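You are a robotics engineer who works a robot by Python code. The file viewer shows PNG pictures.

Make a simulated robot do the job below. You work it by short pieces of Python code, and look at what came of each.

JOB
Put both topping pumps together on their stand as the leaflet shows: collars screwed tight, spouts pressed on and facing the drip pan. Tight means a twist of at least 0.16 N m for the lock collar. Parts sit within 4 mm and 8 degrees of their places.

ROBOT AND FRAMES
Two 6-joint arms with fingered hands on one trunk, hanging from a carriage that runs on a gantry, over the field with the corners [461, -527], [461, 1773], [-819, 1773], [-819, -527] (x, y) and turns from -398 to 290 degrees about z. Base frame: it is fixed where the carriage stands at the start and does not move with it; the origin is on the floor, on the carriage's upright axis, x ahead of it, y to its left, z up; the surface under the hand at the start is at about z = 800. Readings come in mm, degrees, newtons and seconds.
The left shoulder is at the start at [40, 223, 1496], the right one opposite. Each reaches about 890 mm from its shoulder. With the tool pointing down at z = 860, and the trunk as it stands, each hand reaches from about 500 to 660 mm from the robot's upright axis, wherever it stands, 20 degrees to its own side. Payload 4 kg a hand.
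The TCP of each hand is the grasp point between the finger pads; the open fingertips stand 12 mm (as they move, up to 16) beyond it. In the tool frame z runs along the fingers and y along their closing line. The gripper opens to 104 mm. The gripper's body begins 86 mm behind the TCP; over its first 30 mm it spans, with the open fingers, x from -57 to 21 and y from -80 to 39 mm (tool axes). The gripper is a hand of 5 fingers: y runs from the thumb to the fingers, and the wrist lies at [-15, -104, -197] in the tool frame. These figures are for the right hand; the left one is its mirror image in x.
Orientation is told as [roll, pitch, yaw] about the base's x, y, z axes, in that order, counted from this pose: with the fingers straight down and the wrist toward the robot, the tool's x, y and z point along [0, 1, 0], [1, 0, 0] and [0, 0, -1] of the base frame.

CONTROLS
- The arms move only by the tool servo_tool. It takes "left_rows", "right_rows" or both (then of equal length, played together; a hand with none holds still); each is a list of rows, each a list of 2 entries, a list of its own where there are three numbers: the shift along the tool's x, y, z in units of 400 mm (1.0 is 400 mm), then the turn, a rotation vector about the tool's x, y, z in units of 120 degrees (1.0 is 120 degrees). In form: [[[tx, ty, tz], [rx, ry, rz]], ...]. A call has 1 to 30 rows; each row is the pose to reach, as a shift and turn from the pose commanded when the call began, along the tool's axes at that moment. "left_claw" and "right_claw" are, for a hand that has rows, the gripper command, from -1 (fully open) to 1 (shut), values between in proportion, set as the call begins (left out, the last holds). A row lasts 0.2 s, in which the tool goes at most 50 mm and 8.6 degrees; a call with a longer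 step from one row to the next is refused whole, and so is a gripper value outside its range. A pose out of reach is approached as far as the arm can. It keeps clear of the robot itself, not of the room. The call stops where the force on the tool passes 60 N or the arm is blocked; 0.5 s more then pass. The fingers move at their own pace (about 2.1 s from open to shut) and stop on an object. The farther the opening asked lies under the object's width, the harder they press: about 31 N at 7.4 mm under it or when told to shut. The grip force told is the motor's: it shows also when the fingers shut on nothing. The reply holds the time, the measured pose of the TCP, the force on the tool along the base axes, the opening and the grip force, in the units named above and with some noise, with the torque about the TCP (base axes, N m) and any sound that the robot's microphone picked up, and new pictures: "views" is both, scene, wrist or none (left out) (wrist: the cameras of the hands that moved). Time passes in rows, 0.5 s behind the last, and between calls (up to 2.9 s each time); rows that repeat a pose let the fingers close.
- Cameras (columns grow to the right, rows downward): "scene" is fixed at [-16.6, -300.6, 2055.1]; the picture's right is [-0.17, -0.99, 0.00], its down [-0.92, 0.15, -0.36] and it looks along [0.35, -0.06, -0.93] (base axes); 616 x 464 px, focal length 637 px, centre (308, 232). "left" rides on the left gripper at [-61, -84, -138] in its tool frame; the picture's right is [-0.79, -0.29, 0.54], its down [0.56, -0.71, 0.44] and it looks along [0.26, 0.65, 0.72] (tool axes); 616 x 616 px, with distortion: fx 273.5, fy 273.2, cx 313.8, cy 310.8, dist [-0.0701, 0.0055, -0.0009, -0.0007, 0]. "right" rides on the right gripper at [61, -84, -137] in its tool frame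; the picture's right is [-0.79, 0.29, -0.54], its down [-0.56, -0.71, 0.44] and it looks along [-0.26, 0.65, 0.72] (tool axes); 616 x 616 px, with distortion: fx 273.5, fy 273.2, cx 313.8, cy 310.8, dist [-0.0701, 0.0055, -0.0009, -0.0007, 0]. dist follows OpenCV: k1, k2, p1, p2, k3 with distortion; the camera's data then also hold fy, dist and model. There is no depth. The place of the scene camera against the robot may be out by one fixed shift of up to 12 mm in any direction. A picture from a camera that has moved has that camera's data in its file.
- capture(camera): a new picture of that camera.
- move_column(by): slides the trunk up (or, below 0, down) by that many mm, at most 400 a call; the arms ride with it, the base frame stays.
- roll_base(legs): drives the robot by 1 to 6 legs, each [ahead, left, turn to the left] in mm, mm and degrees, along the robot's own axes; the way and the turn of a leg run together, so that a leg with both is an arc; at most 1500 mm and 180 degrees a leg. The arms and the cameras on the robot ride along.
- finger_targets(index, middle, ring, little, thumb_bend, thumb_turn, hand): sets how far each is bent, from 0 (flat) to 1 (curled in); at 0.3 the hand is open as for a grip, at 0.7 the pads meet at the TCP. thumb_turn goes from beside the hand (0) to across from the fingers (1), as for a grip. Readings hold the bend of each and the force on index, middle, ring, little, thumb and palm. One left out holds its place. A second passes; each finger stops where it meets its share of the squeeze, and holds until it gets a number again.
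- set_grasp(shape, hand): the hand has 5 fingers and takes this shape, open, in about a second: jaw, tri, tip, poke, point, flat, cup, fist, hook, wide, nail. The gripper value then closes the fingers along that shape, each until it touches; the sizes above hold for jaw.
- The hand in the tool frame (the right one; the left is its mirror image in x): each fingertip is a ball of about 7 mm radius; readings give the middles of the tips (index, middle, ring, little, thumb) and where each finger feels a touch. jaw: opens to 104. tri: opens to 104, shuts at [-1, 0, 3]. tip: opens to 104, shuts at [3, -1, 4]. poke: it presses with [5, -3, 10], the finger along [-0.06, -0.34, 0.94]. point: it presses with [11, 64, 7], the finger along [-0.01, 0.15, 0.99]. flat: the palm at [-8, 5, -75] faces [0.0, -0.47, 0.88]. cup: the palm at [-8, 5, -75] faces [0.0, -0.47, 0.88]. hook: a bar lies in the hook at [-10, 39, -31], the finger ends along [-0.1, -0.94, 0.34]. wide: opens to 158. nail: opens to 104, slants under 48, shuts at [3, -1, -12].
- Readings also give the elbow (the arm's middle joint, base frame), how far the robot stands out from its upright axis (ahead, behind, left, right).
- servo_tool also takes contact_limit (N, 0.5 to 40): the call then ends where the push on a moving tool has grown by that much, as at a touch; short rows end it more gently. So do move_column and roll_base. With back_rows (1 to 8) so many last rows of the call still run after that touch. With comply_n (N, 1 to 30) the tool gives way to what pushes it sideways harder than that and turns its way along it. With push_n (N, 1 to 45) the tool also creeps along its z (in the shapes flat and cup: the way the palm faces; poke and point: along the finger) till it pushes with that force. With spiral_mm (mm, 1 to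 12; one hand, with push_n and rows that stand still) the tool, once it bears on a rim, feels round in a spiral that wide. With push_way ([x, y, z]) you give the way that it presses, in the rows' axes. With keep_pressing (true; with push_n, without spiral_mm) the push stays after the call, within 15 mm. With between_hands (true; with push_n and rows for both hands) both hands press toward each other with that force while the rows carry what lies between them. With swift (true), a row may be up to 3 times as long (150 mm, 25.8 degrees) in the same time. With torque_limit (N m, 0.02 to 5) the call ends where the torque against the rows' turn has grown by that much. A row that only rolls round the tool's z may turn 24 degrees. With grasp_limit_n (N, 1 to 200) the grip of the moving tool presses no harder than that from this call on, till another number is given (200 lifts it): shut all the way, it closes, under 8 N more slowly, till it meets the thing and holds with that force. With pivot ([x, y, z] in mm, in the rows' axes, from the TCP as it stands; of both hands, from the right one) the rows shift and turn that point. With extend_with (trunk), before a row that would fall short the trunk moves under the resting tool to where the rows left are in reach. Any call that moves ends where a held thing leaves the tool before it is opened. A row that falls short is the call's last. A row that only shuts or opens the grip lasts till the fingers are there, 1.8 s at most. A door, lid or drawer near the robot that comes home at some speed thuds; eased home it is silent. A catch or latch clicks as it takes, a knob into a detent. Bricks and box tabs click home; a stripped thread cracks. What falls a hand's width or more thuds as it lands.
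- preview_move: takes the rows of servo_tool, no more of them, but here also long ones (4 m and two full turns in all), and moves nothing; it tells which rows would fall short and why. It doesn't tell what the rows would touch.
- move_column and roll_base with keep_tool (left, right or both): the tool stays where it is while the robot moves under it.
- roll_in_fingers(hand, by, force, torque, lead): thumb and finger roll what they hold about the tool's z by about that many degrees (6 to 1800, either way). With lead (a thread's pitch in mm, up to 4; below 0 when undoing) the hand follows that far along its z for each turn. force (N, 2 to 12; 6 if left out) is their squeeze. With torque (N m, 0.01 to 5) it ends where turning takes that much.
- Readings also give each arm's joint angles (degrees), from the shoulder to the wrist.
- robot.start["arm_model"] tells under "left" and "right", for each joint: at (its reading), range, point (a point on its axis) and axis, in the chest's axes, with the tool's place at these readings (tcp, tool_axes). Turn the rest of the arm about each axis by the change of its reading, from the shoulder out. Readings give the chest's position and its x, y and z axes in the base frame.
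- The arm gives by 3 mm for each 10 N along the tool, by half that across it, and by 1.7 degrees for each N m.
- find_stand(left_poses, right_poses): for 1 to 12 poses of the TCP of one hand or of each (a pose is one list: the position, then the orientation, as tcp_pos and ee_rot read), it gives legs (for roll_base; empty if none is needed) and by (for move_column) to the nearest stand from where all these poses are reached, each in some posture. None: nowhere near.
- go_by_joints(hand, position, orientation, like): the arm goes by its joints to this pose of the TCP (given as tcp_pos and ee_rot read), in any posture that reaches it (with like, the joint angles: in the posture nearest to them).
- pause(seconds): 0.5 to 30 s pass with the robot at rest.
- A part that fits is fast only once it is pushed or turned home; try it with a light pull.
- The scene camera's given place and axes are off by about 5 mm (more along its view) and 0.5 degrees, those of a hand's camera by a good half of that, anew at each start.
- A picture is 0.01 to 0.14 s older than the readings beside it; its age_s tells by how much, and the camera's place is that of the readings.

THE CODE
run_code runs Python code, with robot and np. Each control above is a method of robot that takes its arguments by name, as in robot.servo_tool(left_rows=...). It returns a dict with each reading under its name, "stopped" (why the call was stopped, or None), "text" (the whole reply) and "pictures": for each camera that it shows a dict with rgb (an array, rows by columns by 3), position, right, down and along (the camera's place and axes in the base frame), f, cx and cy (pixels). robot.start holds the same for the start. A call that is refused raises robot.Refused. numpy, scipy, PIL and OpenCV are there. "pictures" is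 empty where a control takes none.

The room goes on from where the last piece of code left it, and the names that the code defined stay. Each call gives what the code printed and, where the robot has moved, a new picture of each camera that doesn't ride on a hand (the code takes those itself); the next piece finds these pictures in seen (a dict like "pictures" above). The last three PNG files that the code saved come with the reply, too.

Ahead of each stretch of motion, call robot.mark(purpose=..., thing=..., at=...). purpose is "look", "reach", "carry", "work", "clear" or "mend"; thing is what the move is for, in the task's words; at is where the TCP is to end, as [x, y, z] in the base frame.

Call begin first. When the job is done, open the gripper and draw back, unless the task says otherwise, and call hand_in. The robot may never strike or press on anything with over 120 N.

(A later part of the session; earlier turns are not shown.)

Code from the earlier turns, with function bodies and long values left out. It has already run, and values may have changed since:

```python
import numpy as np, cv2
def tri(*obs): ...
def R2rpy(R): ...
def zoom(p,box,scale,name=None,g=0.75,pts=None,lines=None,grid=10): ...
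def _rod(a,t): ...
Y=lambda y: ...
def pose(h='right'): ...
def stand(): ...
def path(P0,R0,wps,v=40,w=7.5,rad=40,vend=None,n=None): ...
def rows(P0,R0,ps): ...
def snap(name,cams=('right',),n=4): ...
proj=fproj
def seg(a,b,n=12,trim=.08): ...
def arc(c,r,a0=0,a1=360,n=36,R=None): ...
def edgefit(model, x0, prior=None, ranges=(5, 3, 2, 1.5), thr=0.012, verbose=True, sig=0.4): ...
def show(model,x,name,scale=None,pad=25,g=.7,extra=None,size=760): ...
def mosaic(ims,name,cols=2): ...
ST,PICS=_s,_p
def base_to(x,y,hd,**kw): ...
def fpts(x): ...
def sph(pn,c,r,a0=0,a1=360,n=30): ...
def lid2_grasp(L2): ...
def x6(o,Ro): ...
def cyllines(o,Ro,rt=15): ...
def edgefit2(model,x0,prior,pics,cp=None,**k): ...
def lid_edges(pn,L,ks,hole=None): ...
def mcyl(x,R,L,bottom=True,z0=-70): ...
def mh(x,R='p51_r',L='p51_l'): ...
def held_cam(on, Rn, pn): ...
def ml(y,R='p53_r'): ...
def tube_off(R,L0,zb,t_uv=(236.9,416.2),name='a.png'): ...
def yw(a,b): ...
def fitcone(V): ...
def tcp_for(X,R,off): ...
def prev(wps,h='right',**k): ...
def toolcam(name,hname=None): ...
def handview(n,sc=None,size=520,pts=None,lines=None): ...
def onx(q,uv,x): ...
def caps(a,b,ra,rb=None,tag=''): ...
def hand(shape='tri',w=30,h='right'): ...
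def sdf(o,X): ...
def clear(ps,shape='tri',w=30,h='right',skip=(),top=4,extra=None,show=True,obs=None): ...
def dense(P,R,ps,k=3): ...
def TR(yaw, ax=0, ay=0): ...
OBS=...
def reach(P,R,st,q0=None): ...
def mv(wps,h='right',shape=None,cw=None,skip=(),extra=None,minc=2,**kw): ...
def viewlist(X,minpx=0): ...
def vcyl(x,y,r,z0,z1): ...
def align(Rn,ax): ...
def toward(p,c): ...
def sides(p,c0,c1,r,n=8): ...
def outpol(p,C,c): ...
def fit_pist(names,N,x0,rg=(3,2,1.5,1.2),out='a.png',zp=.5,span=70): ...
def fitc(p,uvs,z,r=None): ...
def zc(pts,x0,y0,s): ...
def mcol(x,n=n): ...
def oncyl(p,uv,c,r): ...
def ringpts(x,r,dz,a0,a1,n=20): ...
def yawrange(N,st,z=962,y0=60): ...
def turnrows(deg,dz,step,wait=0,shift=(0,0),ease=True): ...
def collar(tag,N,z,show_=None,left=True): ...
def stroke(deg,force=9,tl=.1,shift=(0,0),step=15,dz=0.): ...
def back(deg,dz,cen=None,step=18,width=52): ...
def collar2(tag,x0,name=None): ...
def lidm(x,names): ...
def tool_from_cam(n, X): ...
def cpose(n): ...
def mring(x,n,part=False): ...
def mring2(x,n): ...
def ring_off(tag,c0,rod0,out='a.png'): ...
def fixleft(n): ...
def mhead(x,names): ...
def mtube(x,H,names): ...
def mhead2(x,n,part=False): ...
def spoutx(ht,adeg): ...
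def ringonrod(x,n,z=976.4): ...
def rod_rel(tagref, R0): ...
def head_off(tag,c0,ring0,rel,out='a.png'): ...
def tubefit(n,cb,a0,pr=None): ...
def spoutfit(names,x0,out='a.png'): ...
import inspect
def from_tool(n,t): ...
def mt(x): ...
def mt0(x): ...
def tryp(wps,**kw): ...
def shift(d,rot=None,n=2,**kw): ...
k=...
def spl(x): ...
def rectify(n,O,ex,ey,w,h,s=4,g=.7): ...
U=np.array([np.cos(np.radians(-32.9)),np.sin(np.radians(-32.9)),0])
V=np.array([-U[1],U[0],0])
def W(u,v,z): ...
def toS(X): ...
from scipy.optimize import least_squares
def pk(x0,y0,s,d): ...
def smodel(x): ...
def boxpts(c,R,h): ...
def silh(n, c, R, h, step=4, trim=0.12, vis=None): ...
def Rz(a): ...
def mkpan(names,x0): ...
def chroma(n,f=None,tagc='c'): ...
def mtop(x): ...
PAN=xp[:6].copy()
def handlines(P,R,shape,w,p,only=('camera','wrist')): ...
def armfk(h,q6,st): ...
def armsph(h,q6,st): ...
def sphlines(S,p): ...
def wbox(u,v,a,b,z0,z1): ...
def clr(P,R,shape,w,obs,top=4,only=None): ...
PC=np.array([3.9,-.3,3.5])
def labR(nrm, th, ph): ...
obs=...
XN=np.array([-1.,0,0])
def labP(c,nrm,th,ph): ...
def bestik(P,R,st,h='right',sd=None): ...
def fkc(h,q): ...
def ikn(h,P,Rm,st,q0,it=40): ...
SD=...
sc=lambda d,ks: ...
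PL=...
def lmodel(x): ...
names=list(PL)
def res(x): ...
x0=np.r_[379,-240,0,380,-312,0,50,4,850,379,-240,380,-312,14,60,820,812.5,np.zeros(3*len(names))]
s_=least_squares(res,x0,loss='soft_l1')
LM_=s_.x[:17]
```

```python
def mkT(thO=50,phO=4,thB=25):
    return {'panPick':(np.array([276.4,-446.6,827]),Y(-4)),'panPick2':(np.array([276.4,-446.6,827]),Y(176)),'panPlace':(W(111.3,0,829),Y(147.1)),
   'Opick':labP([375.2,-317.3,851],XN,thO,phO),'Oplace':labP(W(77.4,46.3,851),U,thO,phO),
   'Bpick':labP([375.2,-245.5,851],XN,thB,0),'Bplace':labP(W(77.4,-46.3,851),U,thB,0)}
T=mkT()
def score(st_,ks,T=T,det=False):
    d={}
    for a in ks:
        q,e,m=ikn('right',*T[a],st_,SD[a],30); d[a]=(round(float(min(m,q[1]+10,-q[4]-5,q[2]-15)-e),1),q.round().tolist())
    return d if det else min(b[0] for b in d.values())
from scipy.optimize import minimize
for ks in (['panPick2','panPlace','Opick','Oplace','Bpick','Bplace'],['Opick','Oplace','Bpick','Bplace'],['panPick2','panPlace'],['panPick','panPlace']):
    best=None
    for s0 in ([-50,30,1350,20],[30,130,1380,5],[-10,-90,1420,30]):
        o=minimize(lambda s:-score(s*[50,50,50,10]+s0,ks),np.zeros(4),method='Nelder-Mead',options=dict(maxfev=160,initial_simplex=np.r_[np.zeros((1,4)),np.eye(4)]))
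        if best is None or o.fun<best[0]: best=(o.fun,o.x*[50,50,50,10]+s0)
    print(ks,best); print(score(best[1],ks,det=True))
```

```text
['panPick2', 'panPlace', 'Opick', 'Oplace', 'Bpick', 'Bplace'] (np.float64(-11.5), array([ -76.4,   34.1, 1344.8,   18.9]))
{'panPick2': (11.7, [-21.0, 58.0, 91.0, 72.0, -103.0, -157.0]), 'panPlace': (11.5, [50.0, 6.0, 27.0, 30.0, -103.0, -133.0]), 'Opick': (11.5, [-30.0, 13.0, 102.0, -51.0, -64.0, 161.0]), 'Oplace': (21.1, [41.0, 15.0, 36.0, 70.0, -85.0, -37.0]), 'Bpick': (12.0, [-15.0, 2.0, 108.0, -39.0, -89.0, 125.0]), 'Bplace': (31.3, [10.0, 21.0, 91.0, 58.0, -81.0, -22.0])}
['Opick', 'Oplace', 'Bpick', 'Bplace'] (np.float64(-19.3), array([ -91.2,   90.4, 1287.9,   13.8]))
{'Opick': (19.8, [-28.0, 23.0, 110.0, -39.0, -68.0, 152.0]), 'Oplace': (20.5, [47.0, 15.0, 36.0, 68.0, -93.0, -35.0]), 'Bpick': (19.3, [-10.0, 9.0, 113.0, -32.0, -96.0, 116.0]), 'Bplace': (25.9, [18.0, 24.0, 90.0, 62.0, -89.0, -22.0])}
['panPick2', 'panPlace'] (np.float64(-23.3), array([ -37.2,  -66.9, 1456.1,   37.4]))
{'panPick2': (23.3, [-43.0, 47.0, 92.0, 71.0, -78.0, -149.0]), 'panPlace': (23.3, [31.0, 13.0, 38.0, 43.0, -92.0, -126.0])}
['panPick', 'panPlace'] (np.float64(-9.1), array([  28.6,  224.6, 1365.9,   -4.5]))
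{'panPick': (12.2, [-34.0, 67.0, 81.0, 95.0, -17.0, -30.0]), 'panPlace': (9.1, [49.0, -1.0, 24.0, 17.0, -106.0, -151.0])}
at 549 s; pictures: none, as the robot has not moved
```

```python
def armsph2(h,q,st):
    Tp,TRm,Ps,As=fkc(h,np.array(q,float)); Rb=Rz(st[3]); Ps=Ps@Rb.T+np.array(st[:3]); As=As@Rb.T
    Pf=Ps[3]+As[3]*((Ps[4]-Ps[3])@As[3]); d=Ps[4]-Pf; d/=np.linalg.norm(d); C=[];r_=[];tg=[]
    for a,b,r,t,n_ in ((Pf-d*8,Ps[4]+d*12,47,'wristbody',5),(Ps[3],Pf,39,'forearm',10),(Ps[2],Ps[3],58,'elbow',4),(Ps[1],Ps[2],58,'upper',8)):
        for s in np.linspace(0,1,n_): C.append(a+(b-a)*s); r_.append(r); tg.append(t)
    return np.array(C),np.array(r_),tg
def armclr(h,q,st,top=3,obs=None):
    C,r_,tg=armsph2(h,q,st); out=[]
    for a,o in (obs or OBS).items():
        d=sdf(o,C)-r_; i=int(np.argmin(d)); out.append((round(float(d[i])),a,tg[i]))
    return sorted(out)[:top]
def relpose(P,R,sth):
    s=stand(); A=Rz(s[3])@Rz(sth[3]).T
    return np.array(s[:3])+A@(P-np.array(sth[:3])),A@R
def prev(wps,sth,start=None,h='right'):
    # preview as if the robot stood at sth; wps are passed with long rows
    P0,R0=pose(h); ps=[]; Pa,Ra=P0,R0
    for P,R in wps:
        P,R=relpose(P,R,sth); ps.append((P,R))
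    t=robot.preview_move(**{h+'_rows':rows(P0,R0,ps)}); return t['text'].split('\n')[0][:400]
s0=stand()
for sth in ((s0[0],s0[1],1348,s0[3]),(-76,30,1345,19),(-70,0,1370,22)):
    print(sth); d=score(sth,['panPick2','panPlace','Opick','Oplace','Bpick','Bplace'],det=True)
    for a,(m,q) in d.items(): print('  ',a,m,q,armclr('right',q,sth))
```

```text
(-67.7, 59.9, 1348, 19.7)
   panPick2 11.9 [-27.0, 62.0, 89.0, 76.0, -97.0, -160.0] [(130, 'labO', 'wristbody'), (155, 'labB', 'wristbody'), (161, 'board', 'wristbody')]
   panPlace 5.7 [43.0, 9.0, 41.0, 34.0, -109.0, -131.0] [(5, 'headR', 'elbow'), (12, 'tubeR', 'forearm'), (14, 'tipR', 'forearm')]
   Opick 6.4 [-34.0, 18.0, 102.0, -49.0, -64.0, 166.0] [(61, 'board', 'wristbody'), (61, 'table', 'wristbody'), (142, 'labB', 'wristbody')]
   Oplace 28.3 [35.0, 18.0, 44.0, 74.0, -87.0, -35.0] [(22, 'tipR', 'forearm'), (23, 'tubeR', 'forearm'), (62, 'headR', 'elbow')]
   Bpick 17.6 [-19.0, 8.0, 110.0, -34.0, -89.0, 128.0] [(56, 'jarR', 'wristbody'), (72, 'neckR', 'wristbody'), (73, 'headR', 'wristbody')]
   Bplace 36.8 [6.0, 27.0, 93.0, 63.0, -78.0, -22.0] [(47, 'tipR', 'wristbody'), (47, 'tubeR', 'wristbody'), (84, 'headR', 'wristbody')]
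(-76, 30, 1345, 19)
   panPick2 11.8 [-22.0, 58.0, 92.0, 72.0, -103.0, -156.0] [(134, 'labO', 'wristbody'), (159, 'labB', 'wristbody'), (162, 'board', 'wristbody')]
   panPlace 11.5 [50.0, 6.0, 27.0, 30.0, -103.0, -133.0] [(17, 'tipR', 'forearm'), (17, 'tubeR', 'forearm'), (19, 'tipL', 'forearm')]
   Opick 11.6 [-30.0, 12.0, 102.0, -52.0, -64.0, 160.0] [(59, 'table', 'wristbody'), (60, 'board', 'wristbody'), (142, 'labB', 'wristbody')]
   Oplace 21.9 [40.0, 15.0, 37.0, 70.0, -85.0, -36.0] [(31, 'tipR', 'forearm'), (32, 'tubeR', 'forearm'), (71, 'headR', 'elbow')]
   Bpick 11.3 [-15.0, 1.0, 108.0, -40.0, -89.0, 124.0] [(52, 'jarR', 'wristbody'), (69, 'headR', 'wristbody'), (69, 'neckR', 'wristbody')]
   Bplace 30.9 [10.0, 21.0, 91.0, 57.0, -81.0, -22.0] [(46, 'tipR', 'wristbody'), (47, 'tubeR', 'wristbody'), (83, 'headR', 'wristbody')]
(-70, 0, 1370, 22)
   panPick2 16.0 [-26.0, 56.0, 94.0, 72.0, -99.0, -153.0] [(138, 'labO', 'wristbody'), (163, 'board', 'wristbody'), (164, 'labB', 'wristbody')]
   panPlace 9.1 [49.0, 6.0, 24.0, 31.0, -99.0, -132.0] [(21, 'tipL', 'wristbody'), (21, 'tubeL', 'wristbody'), (24, 'tipR', 'forearm')]
   Opick 6.5 [-30.0, 8.0, 98.0, -57.0, -64.0, 165.0] [(62, 'board', 'wristbody'), (62, 'table', 'wristbody'), (141, 'labB', 'wristbody')]
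   Oplace 19.5 [39.0, 14.0, 35.0, 71.0, -81.0, -38.0] [(30, 'tipR', 'forearm'), (31, 'tubeR', 'forearm'), (76, 'headR', 'elbow')]
   Bpick 8.3 [-17.0, -2.0, 104.0, -43.0, -87.0, 129.0] [(57, 'jarR', 'wristbody'), (77, 'neckR', 'wristbody'), (79, 'headR', 'wristbody')]
   Bplace 29.5 [7.0, 19.0, 90.0, 55.0, -76.0, -21.0] [(43, 'tipR', 'wristbody'), (43, 'tubeR', 'wristbody'), (80, 'headR', 'wristbody')]
at 549 s; pictures: none, as the robot has not moved
```

```python
obsA={a:OBS[a] for a in ('table','leaflet','jarL','jarR','headL','headR','tubeL','tipL','tubeR','tipR','wall')}
def score2(st_,ks,T=T,det=False):
    d={}
    for a in ks:
        q,e,m=ikn('right',*T[a],st_,SD[a],30); c=armclr('right',q,st_,1,obsA)[0]
        C,r_,tg=armsph2('right',q,st_); cc=min(float((sdf(o,C)-r_).min()) for o in obsA.values())
        d[a]=(round(float(min(m,q[1]+10,-q[4]-5,q[2]-15,cc/2)-e),2),q.round().tolist(),c)
    return d if det else min(b[0] for b in d.values())
def opt(ks,starts,fix=None,T=T):
    best=None
    for s0 in starts:
        s0=np.array(s0,float); sc_=np.array([50,50,50 if fix is None else 0,10.])
        o=minimize(lambda s:-score2(s*sc_+s0,ks,T),np.zeros(4),method='Nelder-Mead',options=dict(maxfev=130,initial_simplex=np.r_[np.zeros((1,4)),np.eye(4)]))
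        if best is None or o.fun<best[0]: best=(o.fun,o.x*sc_+s0)
    print(ks,best)
    for a,b in score2(best[1],ks,T,det=True).items(): print('   ',a,b)
    return best[1]
opt(['panPick2','panPlace'],[[-30,-90,1453,37],[0,-220,1453,50]],fix=1)
opt(['panPick','panPlace'],[[0,-250,1453,50],[100,200,1453,0]],fix=1)
opt(['Opick','Oplace','Bpick','Bplace'],[[-80,60,1320,15],[30,130,1380,5]])
opt(['panPick2','panPlace','Opick','Oplace','Bpick','Bplace'],[[-70,10,1350,20],[-70,-100,1350,35]]);
```

```text
['panPick2', 'panPlace'] (np.float64(-14.41), array([ 101.7, -530.8, 1453. ,   99.2]))
    panPick2 (14.6, [-51.0, 5.0, 117.0, 45.0, -62.0, -93.0], (169, 'table', 'wristbody'))
    panPlace (14.41, [8.0, 35.0, 60.0, 75.0, -62.0, -81.0], (29, 'tipL', 'wristbody'))
['panPick', 'panPlace'] (np.float64(-9.82), array([  66.5,  191.3, 1453. ,    0.8]))
    panPick (10.13, [-35.0, 56.0, 70.0, 118.0, -15.0, -61.0], (173, 'table', 'wristbody'))
    panPlace (9.82, [39.0, 1.0, 25.0, 20.0, -96.0, -151.0], (20, 'tipL', 'forearm'))
['Opick', 'Oplace', 'Bpick', 'Bplace'] (np.float64(-15.43), array([ -67.7,   42.4, 1281.6,   19.9]))
    Opick (15.45, [-35.0, 18.0, 116.0, -45.0, -74.0, 157.0], (59, 'table', 'wristbody'))
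    Oplace (15.43, [29.0, 20.0, 66.0, 75.0, -90.0, -18.0], (31, 'tipR', 'forearm'))
    Bpick (15.43, [-17.0, 5.0, 120.0, -37.0, -100.0, 119.0], (48, 'jarR', 'wristbody'))
    Bplace (25.41, [7.0, 29.0, 104.0, 64.0, -83.0, -11.0], (51, 'tipR', 'wristbody'))
['panPick2', 'panPlace', 'Opick', 'Oplace', 'Bpick', 'Bplace'] (np.float64(-10.17), array([ -88.4,   -3.5, 1345.8,   23.4]))
    panPick2 (19.12, [-29.0, 62.0, 96.0, 79.0, -96.0, -150.0], (172, 'table', 'wristbody'))
    panPlace (10.17, [51.0, 7.0, 25.0, 33.0, -101.0, -131.0], (20, 'tipL', 'forearm'))
    Opick (10.2, [-29.0, 10.0, 102.0, -53.0, -68.0, 162.0], (60, 'table', 'wristbody'))
    Oplace (16.33, [39.0, 16.0, 39.0, 72.0, -82.0, -34.0], (33, 'tipR', 'forearm'))
    Bpick (10.36, [-15.0, 0.0, 107.0, -41.0, -92.0, 128.0], (56, 'jarR', 'wristbody'))
    Bplace (23.61, [9.0, 22.0, 92.0, 57.0, -77.0, -18.0], (47, 'tipR', 'wristbody'))
at 549 s; pictures: none, as the robot has not moved
```

```python
NP=Rz(PAN[2])@np.array([0,-1.,0])
SD['panPick']=[-40,30,100,-20,-40,80]; SD['panPlace']=[30,15,60,50,-80,-100]
obsP={a:OBS[a] for a in ('wells','plate','slotN','slotF','rimB','rimF','jarL','jarR','neckL','neckR','headL','headR','tubeL','tipL','tubeR','tipR')}
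s0=stand()
for tau in (0,15,25,35,45):
    T2=dict(T); T2['panPick']=labP([PAN[0],PAN[1],824],NP,-tau,0); T2['panPlace']=labP(W(111.3,0,826),V,-tau,0)
    print(tau,clr(*T2['panPlace'],'tip',46,obsP,6))
    for z_ in (1453,1350,1290):
        print('   ',z_,score2((s0[0],s0[1],z_,s0[3]),['panPick','panPlace'],T2,det=True))
```

```text
0 [(-5.1, 'wells', 'index'), (2.9, 'rimF', 'thumbtip'), (3.3, 'rimB', 'indextip'), (6.4, 'plate', 'indextip'), (7.1, 'jarL', 'index'), (7.7, 'jarR', 'index')]
    1453 {'panPick': (-35.22, [-48.0, 52.0, 69.0, -102.0, -5.0, 172.0], (179, 'table', 'wristbody')), 'panPlace': (-48.22, [51.0, 8.0, 7.0, 33.0, -83.0, -140.0], (24, 'tipL', 'wristbody'))}
    1350 {'panPick': (-174.75, [-66.0, 84.0, 90.0, -61.0, -37.0, 172.0], (175, 'table', 'wristbody')), 'panPlace': (3.53, [41.0, 10.0, 43.0, 38.0, -107.0, -124.0], (7, 'tipR', 'forearm'))}
    1290 {'panPick': (-171.02, [-66.0, 90.0, 103.0, -51.0, -46.0, 167.0], (129, 'table', 'wristbody')), 'panPlace': (-32.46, [38.0, 12.0, 61.0, 43.0, -115.0, -115.0], (-19, 'tubeR', 'forearm'))}
15 [(-5.1, 'wells', 'index'), (0.2, 'jarR', 'index'), (3.0, 'rimF', 'thumbtip'), (3.2, 'rimB', 'indextip'), (6.3, 'plate', 'indextip'), (9.5, 'slotN', 'indextip')]
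    1453 {'panPick': (17.86, [-46.0, 39.0, 78.0, -42.0, -23.0, 96.0], (148, 'table', 'wristbody')), 'panPlace': (-6.78, [39.0, 12.0, 29.0, 47.0, -88.0, -145.0], (35, 'tipR', 'forearm'))}
    1350 {'panPick': (-138.41, [-66.0, 73.0, 101.0, -37.0, -45.0, 131.0], (152, 'table', 'wristbody')), 'panPlace': (4.19, [31.0, 16.0, 60.0, 53.0, -105.0, -127.0], (8, 'tipR', 'forearm'))}
    1290 {'panPick': (-90.13, [-66.0, 85.0, 111.0, -31.0, -58.0, 135.0], (128, 'table', 'wristbody')), 'panPlace': (1.58, [29.0, 18.0, 73.0, 59.0, -112.0, -117.0], (3, 'tipR', 'forearm'))}
25 [(-5.1, 'wells', 'index'), (-2.0, 'jarR', 'index'), (3.0, 'rimF', 'thumbtip'), (3.2, 'rimB', 'indextip'), (6.2, 'plate', 'indextip'), (8.8, 'slotN', 'indextip')]
    1453 {'panPick': (23.31, [-43.0, 34.0, 80.0, -43.0, -33.0, 85.0], (134, 'table', 'wristbody')), 'panPlace': (-17.47, [46.0, 15.0, 12.0, 55.0, -82.0, -162.0], (42, 'tipR', 'forearm'))}
    1350 {'panPick': (1.14, [-65.0, 57.0, 104.0, -31.0, -49.0, 98.0], (141, 'table', 'wristbody')), 'panPlace': (12.82, [26.0, 19.0, 65.0, 64.0, -100.0, -132.0], (26, 'tipR', 'forearm'))}
    1290 {'panPick': (-126.66, [-66.0, 74.0, 114.0, -27.0, -65.0, 113.0], (113, 'table', 'wristbody')), 'panPlace': (10.0, [24.0, 22.0, 78.0, 69.0, -105.0, -121.0], (26, 'tipR', 'forearm'))}
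35 [(-5.1, 'wells', 'index'), (-1.8, 'jarR', 'index'), (3.0, 'rimF', 'thumbtip'), (3.1, 'rimB', 'indextip'), (6.1, 'plate', 'indextip'), (7.5, 'slotN', 'index')]
    1453 {'panPick': (27.12, [-39.0, 29.0, 78.0, -50.0, -41.0, 79.0], (116, 'table', 'wristbody')), 'panPlace': (-16.07, [43.0, 17.0, 13.0, 65.0, -82.0, -171.0], (49, 'tipR', 'forearm'))}
    1350 {'panPick': (10.29, [-56.0, 45.0, 103.0, -34.0, -56.0, 79.0], (115, 'table', 'wristbody')), 'panPlace': (20.16, [22.0, 23.0, 67.0, 73.0, -95.0, -138.0], (42, 'tipR', 'wristbody'))}
    1290 {'panPick': (-88.49, [-66.0, 70.0, 116.0, -26.0, -71.0, 101.0], (114, 'table', 'wristbody')), 'panPlace': (17.31, [20.0, 26.0, 80.0, 78.0, -98.0, -128.0], (39, 'tipR', 'wristbody'))}
45 [(-5.1, 'wells', 'index'), (-1.6, 'jarR', 'index'), (3.0, 'rimF', 'thumbtip'), (3.1, 'rimB', 'indextip'), (5.6, 'slotN', 'index'), (6.0, 'plate', 'indextip')]
    1453 {'panPick': (31.25, [-35.0, 25.0, 74.0, -59.0, -47.0, 76.0], (95, 'table', 'wristbody')), 'panPlace': (-20.87, [40.0, 19.0, 14.0, 74.0, -83.0, -172.0], (63, 'tipR', 'forearm'))}
    1350 {'panPick': (17.24, [-49.0, 36.0, 100.0, -42.0, -61.0, 68.0], (89, 'table', 'wristbody')), 'panPlace': (24.24, [19.0, 25.0, 66.0, 83.0, -90.0, -148.0], (59, 'tipR', 'wristbody'))}
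    1290 {'panPick': (6.11, [-60.0, 50.0, 113.0, -33.0, -72.0, 74.0], (94, 'table', 'wristbody')), 'panPlace': (23.78, [16.0, 30.0, 80.0, 88.0, -91.0, -137.0], (58, 'tipR', 'wristbody'))}
at 549 s; pictures: none, as the robot has not moved
```

```python
ims=[]
for n_,shp,w_ in (('p156_r','tri',49.3),('p157_r','tri',36)):
    p=PICS[n_]; S=[(from_tool(n_,c),r_,t) for c,r_,t in zip(*hand(shp,w_)) if t in('index','indextip')]
    S=[S[i] for i in (0,6,12,16,20,25)]+[(from_tool(n_,c),r_,t) for c,r_,t in zip(*hand(shp,w_)) if t=='thumbtip'][-1:]
    print([tool_from_cam(n_,s[0]).round().tolist() for s in S])
    ims.append(zoom(p,(240,130,480,460),3,g=.5,grid=0,lines=sphlines(S,p)))
mosaic(ims,'a.png',2)
```

```text
[[12.0, 31.0, -82.0], [11.0, 40.0, -57.0], [10.0, 48.0, -32.0], [9.0, 45.0, -21.0], [8.0, 41.0, -7.0], [8.0, 32.0, 4.0], [-0.0, -32.0, 3.0]]
[[12.0, 31.0, -82.0], [11.0, 38.0, -55.0], [10.0, 44.0, -32.0], [9.0, 39.0, -18.0], [8.0, 35.0, -7.0], [8.0, 25.0, 4.0], [0.0, -25.0, 3.0]]
at 549 s; pictures: a.png
```

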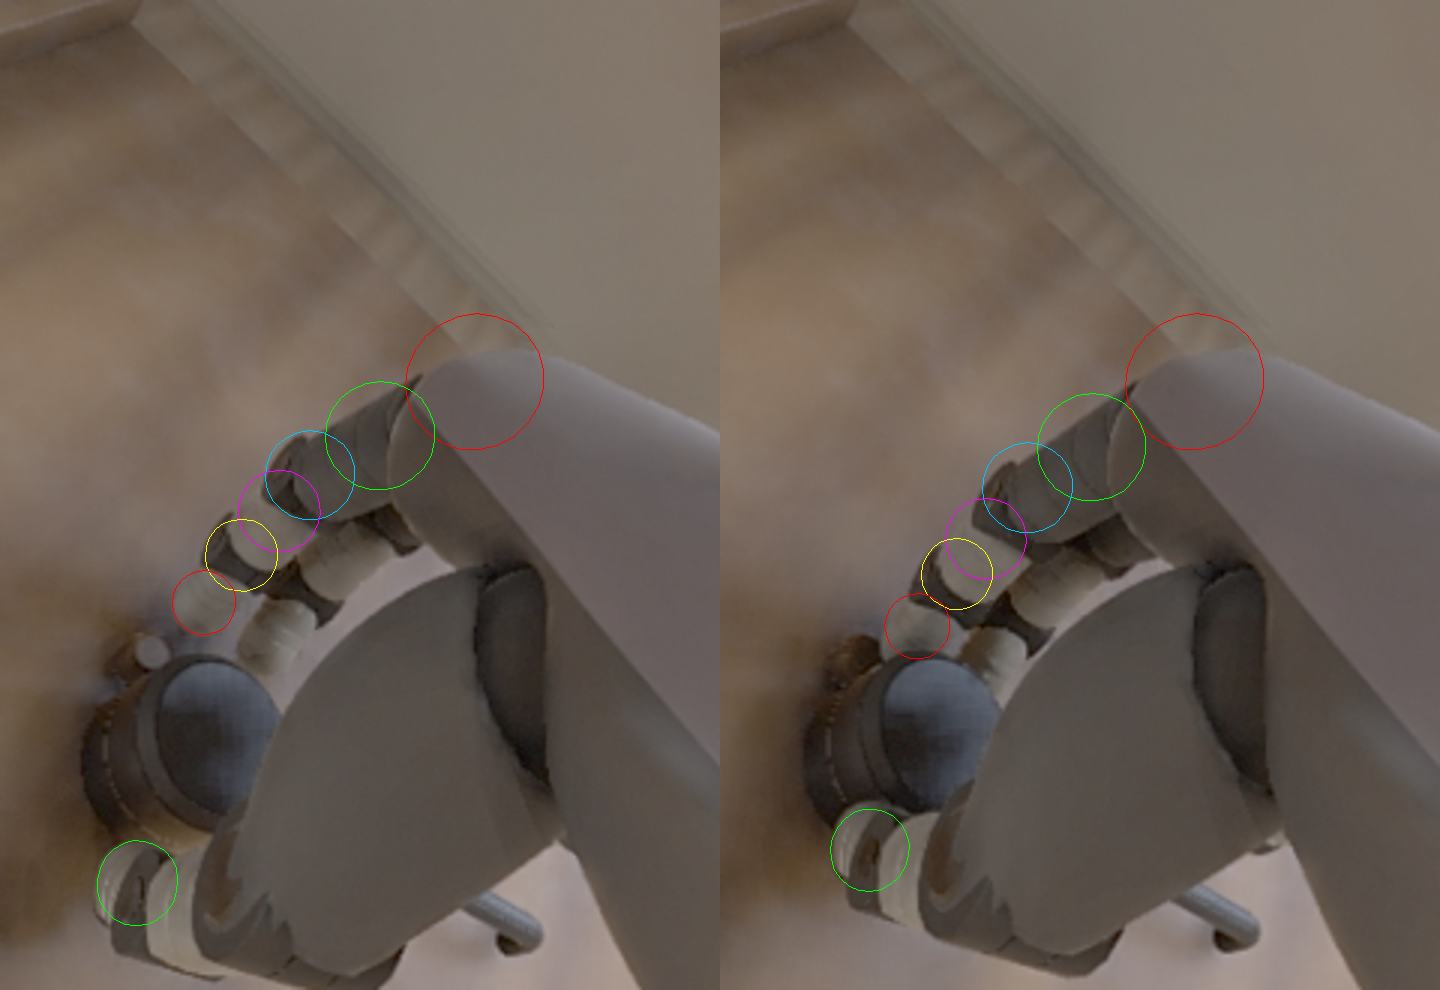

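```python
OBS.pop('wells',None)
OBS['wellN']=wbox(0,-46.35,118.5,67.7,802,864.2); OBS['wellF']=wbox(0,46.35,118.5,67.7,802,864.2)
obsP={a:OBS[a] for a in ('wellN','wellF','plate','slotN','slotF','jarL','jarR','neckL','neckR','headL','headR','tubeL','tipL','tubeR','tipR')}
PCp=np.array([3.8,-.3,3.5]); PDp=np.array([7.6,54,.6]); PDp/=np.linalg.norm(PDp)
def pinR(nrm,th,ph,PD_):
    up=np.array([0,0,1.]); l=np.cross(up,nrm)
    ex=np.cross(PD_,[0,0,1.]); ex/=np.linalg.norm(ex); B=np.c_[ex,PD_,np.cross(ex,PD_)]
    return _rod(nrm,np.radians(ph))@_rod(l,np.radians(th))@np.c_[-nrm,l,-up]@B.T
def panP(c,nrm,tau): R=pinR(nrm,-tau,0,PDp); return (np.array(c)-R@PCp,R)
for tau in (0,5,10,15,20):
    for v0 in (-2,0,2,4,6,8):
        o=[]
        for dz in (0,6,12): o+=clr(*panP(W(111.3,v0,825.5+dz),V,tau),'tip',45,obsP,3)
        o=sorted(o); print(tau,v0,o[0],[a for a in o if a[1]!=o[0][1]][0],end=' | ')
    print()
```

```text
0 -2 (2.4, 'wellN', 'index') (5.4, 'wellF', 'index') | 0 0 (3.5, 'wellF', 'index') (4.2, 'wellN', 'index') | 0 2 (1.7, 'wellF', 'index') (5.0, 'jarL', 'index') | 0 4 (-0.1, 'wellF', 'index') (3.4, 'jarL', 'index') | 0 6 (-1.8, 'wellF', 'index') (1.9, 'jarL', 'index') | 0 8 (-3.2, 'wellF', 'index') (0.6, 'jarL', 'index') | 
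5 -2 (-0.5, 'wellN', 'index') (3.9, 'jarR', 'index') | 5 0 (1.3, 'wellN', 'index') (5.6, 'jarR', 'index') | 5 2 (3.1, 'wellN', 'index') (4.6, 'wellF', 'index') | 5 4 (2.7, 'wellF', 'index') (4.9, 'wellN', 'index') | 5 6 (0.9, 'wellF', 'index') (4.3, 'jarL', 'index') | 5 8 (-0.8, 'wellF', 'index') (2.3, 'slotF', 'indextip') | 
10 -2 (-2.9, 'wellN', 'index') (1.5, 'jarR', 'index') | 10 0 (-1.4, 'wellN', 'index') (3.0, 'jarR', 'index') | 10 2 (0.1, 'wellN', 'index') (4.5, 'jarR', 'index') | 10 4 (1.8, 'wellN', 'index') (5.6, 'wellF', 'index') | 10 6 (3.5, 'wellN', 'index') (3.7, 'wellF', 'index') | 10 8 (1.9, 'wellF', 'index') (2.3, 'slotF', 'indextip') | 
15 -2 (-4.5, 'wellN', 'index') (-0.4, 'jarR', 'index') | 15 0 (-3.6, 'wellN', 'index') (0.8, 'jarR', 'index') | 15 2 (-2.3, 'wellN', 'index') (2.1, 'jarR', 'index') | 15 4 (-1.0, 'wellN', 'index') (3.5, 'jarR', 'index') | 15 6 (0.5, 'wellN', 'index') (4.3, 'slotF', 'indextip') | 15 8 (2.2, 'wellN', 'index') (2.3, 'slotF', 'indextip') | 
20 -2 (-4.8, 'wellN', 'index') (-1.5, 'jarR', 'index') | 20 0 (-4.8, 'wellN', 'index') (-0.8, 'jarR', 'index') | 20 2 (-4.2, 'wellN', 'index') (0.2, 'jarR', 'index') | 20 4 (-3.0, 'wellN', 'index') (1.3, 'jarR', 'index') | 20 6 (-1.9, 'wellN', 'index') (2.5, 'jarR', 'index') | 20 8 (-0.5, 'wellN', 'index') (2.3, 'slotF', 'indextip') |
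at 549 s; pictures: none, as the robot has not moved
```

```python
PCw=np.array([-1.5,-.3,3.6]); PDw=np.array([0,1.,0.04]); PDw/=np.linalg.norm(PDw)
def wallP(c,nrm,tau): R=pinR(nrm,-tau,0,PDw); return (np.array(c)-R@PCw,R)
PX=Rz(PAN[2])@np.array([1.,0,0]); PY=Rz(PAN[2])@np.array([0,1.,0]); PCt=np.array([PAN[0],PAN[1],0])
def mkT3(tau=8,v0=-10,thO=50,phO=4,thB=25):
    T=mkT(thO,phO,thB)
    T['panPick']=wallP(PCt-PX*19-PY*v0+[0,0,823.5],-PY,tau); T['panPick2']=wallP(PCt+PX*19+PY*v0+[0,0,823.5],PY,tau)
    T['panPlace']=wallP(W(130.3,v0,825.5),V,tau); return T
T3=mkT3()
print({a:R2rpy(b[1]).round() if hasattr(R2rpy(b[1]),'round') else R2rpy(b[1]) for a,b in T3.items()})
SD['panPick']=[-40,35,90,-20,-35,70]
print(clr(*T3['panPlace'],'tri',14,obsP,5))
opt(['panPick2','panPlace','Opick','Oplace','Bpick','Bplace'],[[-70,10,1350,20],[-70,-100,1350,35]],T=T3)
opt(['panPick','panPlace','Opick','Oplace','Bpick','Bplace'],[[-70,10,1350,20],[30,130,1400,0]],T=T3)
opt(['panPick2','panPlace'],[[-30,-30,1453,30]],fix=1,T=T3)
opt(['panPick','panPlace'],[[0,-100,1453,30],[60,190,1453,0]],fix=1,T=T3)
s0=stand()
for z_ in (1453,1400,1350,1300): print(z_,score2((s0[0],s0[1],z_,s0[3]),list(T3),T3,det=True))
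```

```text
{'panPick': array([-8., -2., -4.]), 'panPick2': array([ -8.,  -2., 176.]), 'panPlace': array([ -8.,  -2., 147.]), 'Opick': array([ 50.,   1., -95.]), 'Oplace': array([50.,  1., 52.]), 'Bpick': array([ 25.,   3., -97.]), 'Bplace': array([25.,  3., 50.])}
[(5.1, 'plate', 'indextip'), (17.3, 'slotN', 'index'), (19.6, 'wellN', 'middle'), (23.0, 'slotF', 'middle'), (23.4, 'jarR', 'middle')]
['panPick2', 'panPlace', 'Opick', 'Oplace', 'Bpick', 'Bplace'] (np.float64(-11.85), array([-110. ,  -23.4, 1329.5,   26.5]))
    panPick2 (12.0, [-27.0, 67.0, 87.0, 91.0, -95.0, -160.0], (167, 'table', 'wristbody'))
    panPlace (11.85, [51.0, 14.0, 27.0, 42.0, -102.0, -136.0], (24, 'tipR', 'forearm'))
    Opick (11.87, [-28.0, 10.0, 105.0, -51.0, -73.0, 160.0], (59, 'table', 'wristbody'))
    Oplace (16.81, [41.0, 18.0, 38.0, 73.0, -82.0, -32.0], (34, 'tipR', 'forearm'))
    Bpick (11.87, [-12.0, 2.0, 108.0, -40.0, -96.0, 128.0], (56, 'jarR', 'wristbody'))
    Bplace (24.46, [10.0, 25.0, 92.0, 58.0, -77.0, -15.0], (49, 'tipR', 'wristbody'))
['panPick', 'panPlace', 'Opick', 'Oplace', 'Bpick', 'Bplace'] (np.float64(-6.13), array([ -20.2,   58.3, 1391.9,   10.9]))
    panPick (6.54, [-59.0, 53.0, 92.0, -55.0, -18.0, 115.0], (163, 'table', 'wristbody'))
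    panPlace (11.52, [46.0, 3.0, 27.0, 33.0, -99.0, -145.0], (29, 'tipR', 'forearm'))
    Opick (6.25, [-30.0, 9.0, 93.0, -61.0, -52.0, 166.0], (61, 'table', 'wristbody'))
    Oplace (6.13, [44.0, 8.0, 22.0, 65.0, -82.0, -48.0], (31, 'tipR', 'forearm'))
    Bpick (6.43, [-19.0, -4.0, 102.0, -45.0, -75.0, 124.0], (52, 'jarR', 'wristbody'))
    Bplace (21.13, [9.0, 13.0, 87.0, 51.0, -82.0, -32.0], (42, 'tipR', 'wristbody'))
['panPick2', 'panPlace'] (np.float64(-24.01), array([ -37. , -171.9, 1453. ,   42.7]))
    panPick2 (24.02, [-42.0, 46.0, 95.0, 79.0, -77.0, -147.0], (166, 'table', 'wristbody'))
    panPlace (24.01, [31.0, 14.0, 39.0, 51.0, -86.0, -126.0], (48, 'tipR', 'forearm'))
['panPick', 'panPlace'] (np.float64(-10.87), array([   4.9,  -63.9, 1453. ,   20.5]))
    panPick (10.87, [-55.0, 24.0, 91.0, -62.0, -22.0, 101.0], (160, 'table', 'wristbody'))
    panPlace (10.87, [40.0, 1.0, 26.0, 35.0, -88.0, -139.0], (47, 'tipR', 'forearm'))
1453 {'panPick': (6.1, [-50.0, 46.0, 73.0, -82.0, -11.0, 143.0], (172, 'table', 'wristbody')), 'panPick2': (-105.05, [4.0, 41.0, 44.0, 49.0, -100.0, -172.0], (177, 'table', 'wristbody')), 'panPlace': (-54.31, [53.0, 11.0, 2.0, 36.0, -83.0, -155.0], (44, 'tipL', 'wristbody')), 'Opick': (-48.92, [-25.0, 13.0, 76.0, -61.0, -52.0, 172.0], (70, 'table', 'wristbody')), 'Oplace': (-54.23, [45.0, 15.0, 12.0, 72.0, -76.0, -57.0], (39, 'tipR', 'wristbody')), 'Bpick': (15.51, [-17.0, 6.0, 88.0, -38.0, -73.0, 139.0], (68, 'jarR', 'wristbody')), 'Bplace': (20.47, [11.0, 20.0, 69.0, 61.0, -70.0, -40.0], (41, 'tipR', 'wristbody'))}
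1400 {'panPick': (2.91, [-63.0, 55.0, 86.0, -63.0, -20.0, 135.0], (169, 'table', 'wristbody')), 'panPick2': (-55.22, [-6.0, 48.0, 62.0, 62.0, -105.0, -172.0], (171, 'table', 'wristbody')), 'panPlace': (-3.19, [45.0, 12.0, 26.0, 39.0, -98.0, -145.0], (32, 'tipR', 'forearm')), 'Opick': (-2.42, [-30.0, 15.0, 90.0, -54.0, -58.0, 172.0], (64, 'table', 'wristbody')), 'Oplace': (-23.37, [48.0, 16.0, 11.0, 71.0, -80.0, -54.0], (36, 'tipR', 'forearm')), 'Bpick': (16.43, [-19.0, 6.0, 100.0, -36.0, -81.0, 133.0], (62, 'jarR', 'wristbody')), 'Bplace': (21.35, [8.0, 23.0, 82.0, 61.0, -74.0, -30.0], (43, 'tipR', 'wristbody'))}
1350 {'panPick': (-235.74, [-66.0, 79.0, 99.0, -56.0, -45.0, 153.0], (163, 'table', 'wristbody')), 'panPick2': (-12.05, [-16.0, 58.0, 75.0, 76.0, -105.0, -172.0], (169, 'table', 'wristbody')), 'panPlace': (5.81, [42.0, 14.0, 41.0, 42.0, -108.0, -138.0], (12, 'tipR', 'forearm')), 'Opick': (6.18, [-34.0, 18.0, 102.0, -49.0, -64.0, 166.0], (61, 'table', 'wristbody')), 'Oplace': (12.76, [36.0, 18.0, 42.0, 74.0, -86.0, -35.0], (26, 'tipR', 'forearm')), 'Bpick': (17.57, [-19.0, 8.0, 110.0, -34.0, -89.0, 128.0], (56, 'jarR', 'wristbody')), 'Bplace': (22.72, [6.0, 27.0, 92.0, 63.0, -78.0, -22.0], (45, 'tipR', 'wristbody'))}
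1300 {'panPick': (-146.81, [-66.0, 88.0, 108.0, -47.0, -54.0, 150.0], (138, 'table', 'wristbody')), 'panPick2': (3.05, [-28.0, 72.0, 84.0, 93.0, -97.0, -169.0], (168, 'table', 'wristbody')), 'panPlace': (-14.61, [38.0, 16.0, 57.0, 48.0, -115.0, -128.0], (-2, 'tipR', 'forearm')), 'Opick': (11.07, [-36.0, 21.0, 112.0, -44.0, -71.0, 161.0], (60, 'table', 'wristbody')), 'Oplace': (14.11, [30.0, 21.0, 61.0, 76.0, -90.0, -23.0], (28, 'tipR', 'forearm')), 'Bpick': (17.98, [-19.0, 9.0, 118.0, -33.0, -97.0, 123.0], (52, 'jarR', 'wristbody')), 'Bplace': (24.46, [6.0, 31.0, 100.0, 65.0, -80.0, -15.0], (49, 'tipR', 'wristbody'))}
at 549 s; pictures: none, as the robot has not moved
```

```python
SA=(-37.,-172.,1452.8,42.7)
s0=stand()
def ride(h,s1,shape,w,n=12):
    P,R=pose(h); s0=stand(); ps=[]
    for t in np.linspace(0,1,n):
        s=np.array(s0)*(1-t)+np.array(s1)*t; A=Rz(s[3])@Rz(s0[3]).T; ps.append((s[:3]+A@(P-np.array(s0[:3])),A@R))
    clear(ps,shape,w,h); 
    q=np.delete(ST['r'][h+'_joint angles'],2); print(h,ps[-1][0],[armclr(h,q,np.array(s0)*(1-t)+np.array(s1)*t,1)[0] for t in (0,.5,1)]); return ps[-1]
Pr,Rr=ride('right',SA,'tri',54); ride('left',SA,'jaw',104)
Pp,Rp=T3['panPick2']; print(Pp,R2rpy(Rp),R2rpy(Rr))
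def trace(P0,R0,wps,st,q0,shape,w,skip=(),extra=None,**kw):
    ps=path(P0,R0,wps,**kw); q=np.array(q0,float); Q=[];E=[];A=[]
    for P,R in ps:
        q,e,m=ikn('right',P,R,st,q); Q.append(q); E.append(e); A.append(armclr('right',q,st,1)[0])
    Q=np.array(Q); print('rows',len(ps),'err',round(max(E),1),'qmin',Q.min(0).round(),'qmax',Q.max(0).round(),'dq',np.abs(np.diff(Q,axis=0)).max().round(),'arm',min(A))
    clear(dense(P0,R0,ps),shape,w,skip=skip,extra=extra); return ps,Q
q0=np.delete(ST['r']['right_joint angles'],2)
wps=[(np.array([440,-180,1050.]),Y(105)),(np.array([380,-350,950.]),Y(150)),(Pp+[0,0,45],Rp)]
ps,Q=trace(Pr,Rr,wps,SA,q0,'tri',54)
P0,R0=pose(); t=robot.preview_move(right_rows=rows(P0,R0,[relpose(P,R,SA) for P,R in ps])); print(t['text'][:300])
```

```text
clear [(26.5, 'headR', 'indextip', 11), (30.8, 'tubeR', 'indextip', 11), (42.0, 'headL', 'middletip', 0), (44.7, 'rodR', 'indextip', 11)]
right [ 413.3  -69.1 1067.4] [(203, 'headR', 'wristbody'), (204, 'headR', 'forearm'), (219, 'headR', 'forearm')]
clear [(157.6, 'jarL', 'indextip', 10), (180.8, 'table', 'thumbtip', 2), (184.7, 'headL', 'index', 11), (187.7, 'neckL', 'indextip', 11)]
left [ 276.7  254.9 1008. ] [(289, 'table', 'elbow'), (303, 'table', 'elbow'), (320, 'table', 'wristbody')]
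[ 294.3 -459.8  826.9] [ -8.   -2.3 176.3] [ 0.5  0.  75.3]
rows 16 err 0.0 qmin [ -52.   13.  105.   31.  -92. -142.] qmax [ -6.  82. 134. 105. -42. -19.] dq 14.0 arm (199, 'labO', 'wristbody')
clear [(26.0, 'headR', 'indextip', 1), (28.5, 'tubeR', 'middletip', 3), (32.4, 'pan', 'indextip', 47), (44.7, 'rodR', 'indextip', 0)]
every row is in reach
right fingertips at the last pose, as now bent (base frame): [[91.0, -327.0, 867.0], [99.0, -310.0, 870.0], [142.0, -323.0, 930.0], [151.0, -311.0, 938.0], [157.0, -350.0, 867.0]]
at 549 s; pictures: scene
```

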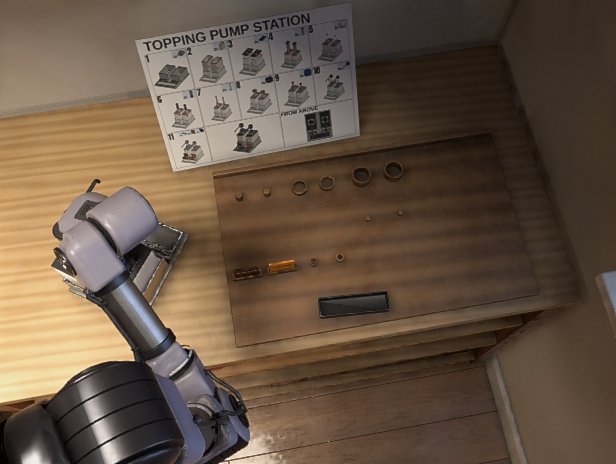

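```python
print('elbow', np.array([armsph2('right',q,SA)[0][15] for q in Q]).round()[::2])
Pl,Rl=T3['panPlace']
def panx(c,R,P,Rt):
    # pan (centre of its top c, axes R) as spheres in the tool frame
    S=[]
    for a in (-17,17):
        for b in np.linspace(-66,66,12):
            for z_ in (-3,-13): S.append((Rt.T@(c+R@[a,b,z_]-P),3,'pan'))
    return S
exP=panx(PCt+[0,0,828.5],Rz(PAN[2]),Pp,Rp)
w2=[(Pp+[0,0,55],Rp),(np.array([470,-340,890.]),Rz(-15)@Rp),(Pl+U*45-V*40+[0,0,32],Rl),(Pl+U*6+[0,0,16],Rl)]
ps2,Q2=trace(Pp,Rp,w2,SA,Q[-1],'tri',4,skip=('pan','board'),extra=exP)
al=[relpose(P,R,SA) for P,R in ps[3::4]+[(Pp,Rp)]+ps2+[(Pl,Rl)]]
t=robot.preview_move(right_rows=rows(P0,R0,al)); print(len(al),t['text'][:300])
```

```text
elbow [[ 193. -369. 1116.]
 [ 273. -501. 1196.]
 [ 334. -562. 1315.]
 [ 365. -566. 1387.]
 [ 363. -568. 1392.]
 [ 340. -581. 1370.]
 [ 305. -596. 1350.]
 [ 263. -606. 1325.]]
rows 16 err 0.0 qmin [ -52.   15.   46.   52.  -97. -145.] qmax [  29.   62.  106.   92.  -67. -121.] dq 10.0 arm (60, 'tipR', 'forearm')
clear [(9.1, 'labO', 'pan', 12), (12.7, 'rimF', 'pan', 47), (13.7, 'rimL', 'pan', 47), (13.7, 'rimN', 'pan', 47)]
22 every row is in reach
right fingertips at the last pose, as now bent (base frame): [[460.0, -41.0, 824.0], [475.0, -30.0, 827.0], [506.0, -62.0, 887.0], [520.0, -56.0, 895.0], [506.0, -93.0, 824.0]]
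at 549 s; pictures: scene
```

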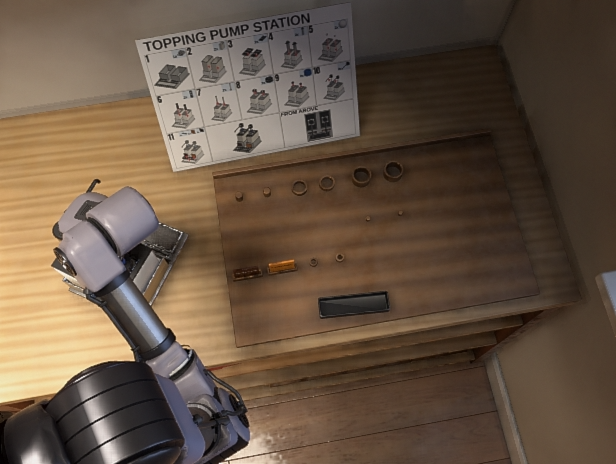

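```python
Hp=Pp+[0,0,42]
robot.mark(purpose='reach',thing='drip pan',at=[float(v) for v in Hp])
r=base_to(SA[0],SA[1],SA[3])
P0,R0=pose(); q0=np.delete(ST['r']['right_joint angles'],2)
wps=[(np.array([440,-180,1055.]),Y(105)),(np.array([380,-350,950.]),Y(150)),(Hp,Rp)]
ps,Q=trace(P0,R0,wps,stand(),q0,'tri',54)
r=mv(wps,width=24,cw=54)
tag='p%d'%k; snap(tag,('right','left','scene')); k+=1; n=tag+'_r'
zoom(PICS[n],(0,0,616,616),2,name='a.png',g=.6,grid=0)
```

```text
stand [ -33.8 -173.6 1453.3   42.7] None
t=551.4 right pos [416.2, -71.8, 1068.0] rot [0.5, 0.1, 75.1] F [0.5, -0.8, -0.6] T [0.0, -0.02, 0.0] w 53.9 g 0.2 ff [0.0, 0.1, 0.0, 0.1, 0.0, 0.0]
rows 16 err 0.0 qmin [ -51.   13.  105.   31.  -92. -142.] qmax [ -6.  83. 134. 105. -40. -19.] dq 14.0 arm (197, 'board', 'wristbody')
clear [(27.7, 'headR', 'indextip', 0), (29.4, 'pan', 'indextip', 47), (30.1, 'tubeR', 'middletip', 3), (44.5, 'board', 'thumbtip', 47)]
chk right rows 16 err 0.0 margin (10, 0) qend [ -51.4   57.7  105.2   86.7  -67.9 -142. ] elbow ymin -609.0 xmax 376.0 zmin 1117.0
clear [(27.7, 'headR', 'indextip', 0), (29.4, 'pan', 'indextip', 47), (30.1, 'tubeR', 'middletip', 3), (44.5, 'board', 'thumbtip', 47)]
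t=555.0 right pos [295.3, -458.2, 868.7] rot [-7.8, -2.3, 176.3] F [-0.9, 1.0, -0.2] T [-0.01, 0.0, -0.03] w 24.7 g 0.2 ff [0.0, 0.0, 0.0, 0.1, 0.0, 0.0]
   right joints allow a turn about the tool's z of : [80.0, -50.0]
at 555 s; pictures: scene, a.png
```

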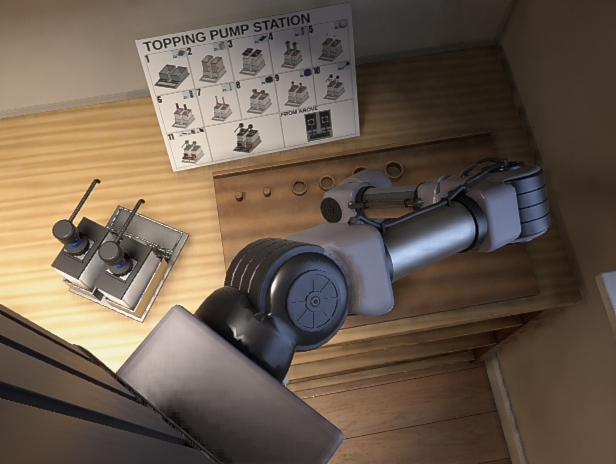

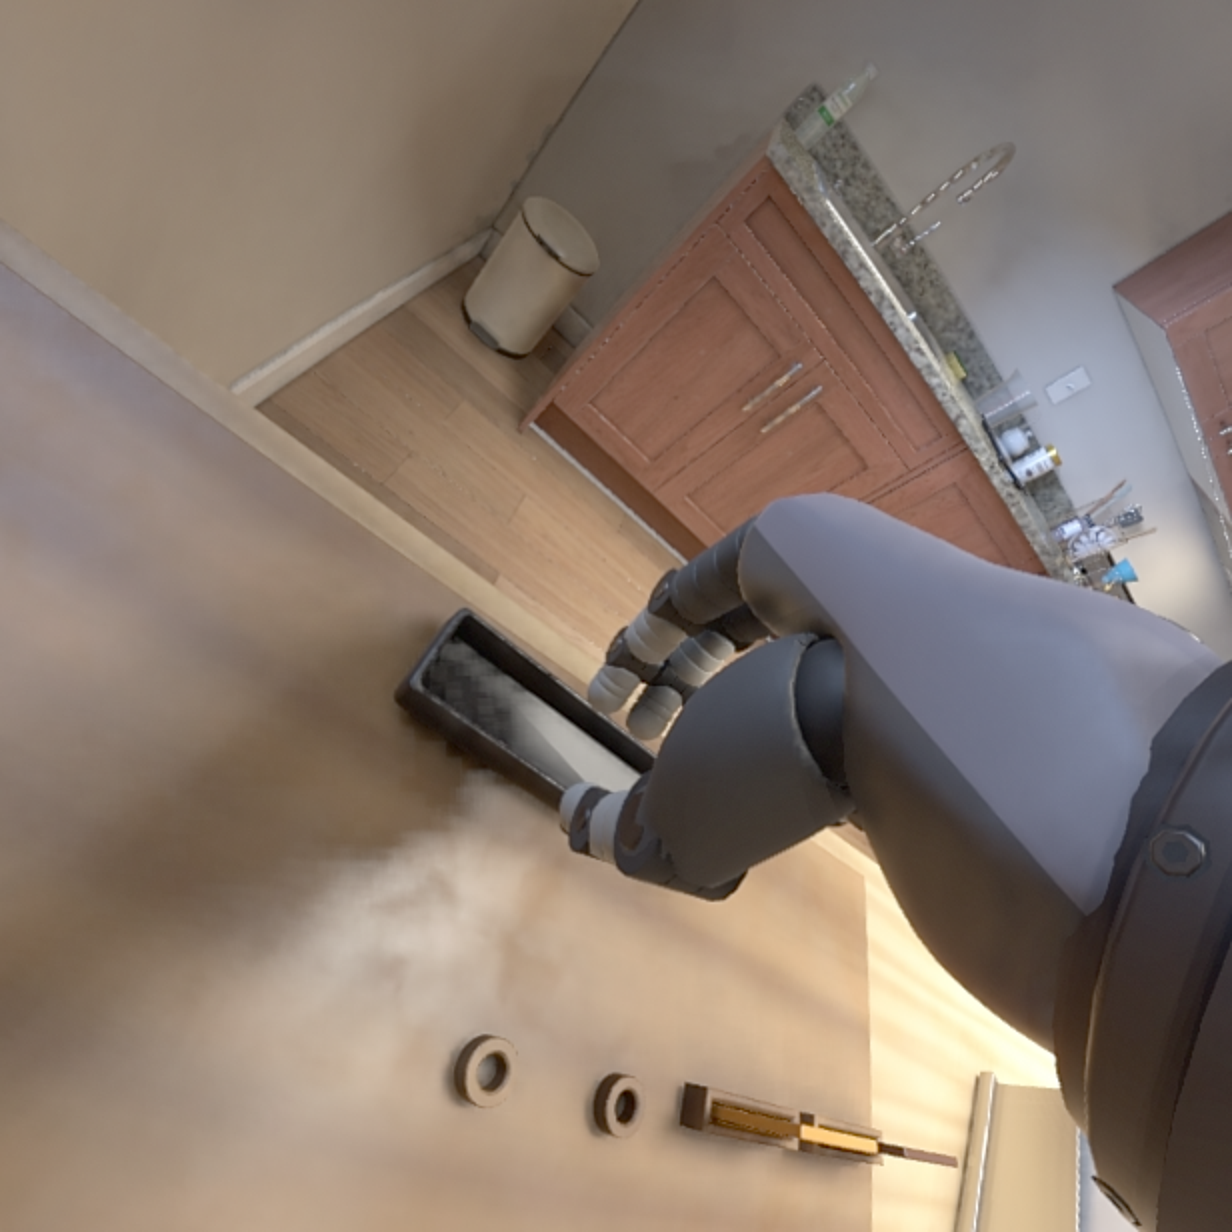

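```python
def panedges(n,c,R,part=(0,1),inner=False):
    # c: centre of the pan's top; R: x across, y along; visible from the camera at the +x, -y corner
    a,b=19.8,68.9; f=lambda x_,y_,z_: c+R@np.array([x_,y_,z_],float)
    return [(n,seg(f(-a,-b+4,0),f(-a,part[0],0),16,0),0),(n,seg(f(-a+4,-b,0),f(a-4,-b,0),10,0),0),(n,seg(f(a,-b+4,-16),f(a,part[1],-16),14,0),0),(n,seg(f(a,-b+4,0),f(a,part[1],0),14,0),0)]
def mp(x): return panedges(n,np.r_[x[:2],828.5+x[3]],Rz(x[2]),(-5,-15))
xq=edgefit(mp,[PAN[0],PAN[1],PAN[2],0],[3,3,1,1],(4,3,2,1.5)); show(mp,xq,'a.png',pad=25,size=900)
ns=tag+'_s'
def mts(x):
    M=[]
    for i,c in enumerate((np.array([446,46.4,1004.]),np.array([391.5,-26.5,1004.]))):
        c=c+[x[3*i],x[3*i+1],0]; u=np.array([np.cos(np.radians(x[3*i+2])),np.sin(np.radians(x[3*i+2])),0]); a=toward(PICS[ns],c)
        M+=[(ns,arc(c+[0,0,23.5],19,a+100,a+260,18),0)]+[(ns,s,0) for s in sides(PICS[ns],c+u*50+[0,0,15.8],c+u*100+[0,0,12.9],3.4,12)]
    return M
xs=edgefit(mts,[0,0,-32.5,0,0,-32.5],[3,3,4]*2,(3,2,1.5)); show(mts,xs,'b.png',pad=25,size=900)
```

```text
fit [ 275.9  -444.66   -3.86   -2.15] sd [0.34 0.13 0.22 0.5 ] n 46 med 0.26 inl 0.89
fit [ -0.48   1.77 -32.22   0.69   0.67 -34.1 ] sd [0.25 0.24 0.21 0.3  0.4  0.29] n 82 med 0.12 inl 0.94
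at 555 s; pictures: a.png, b.png
```

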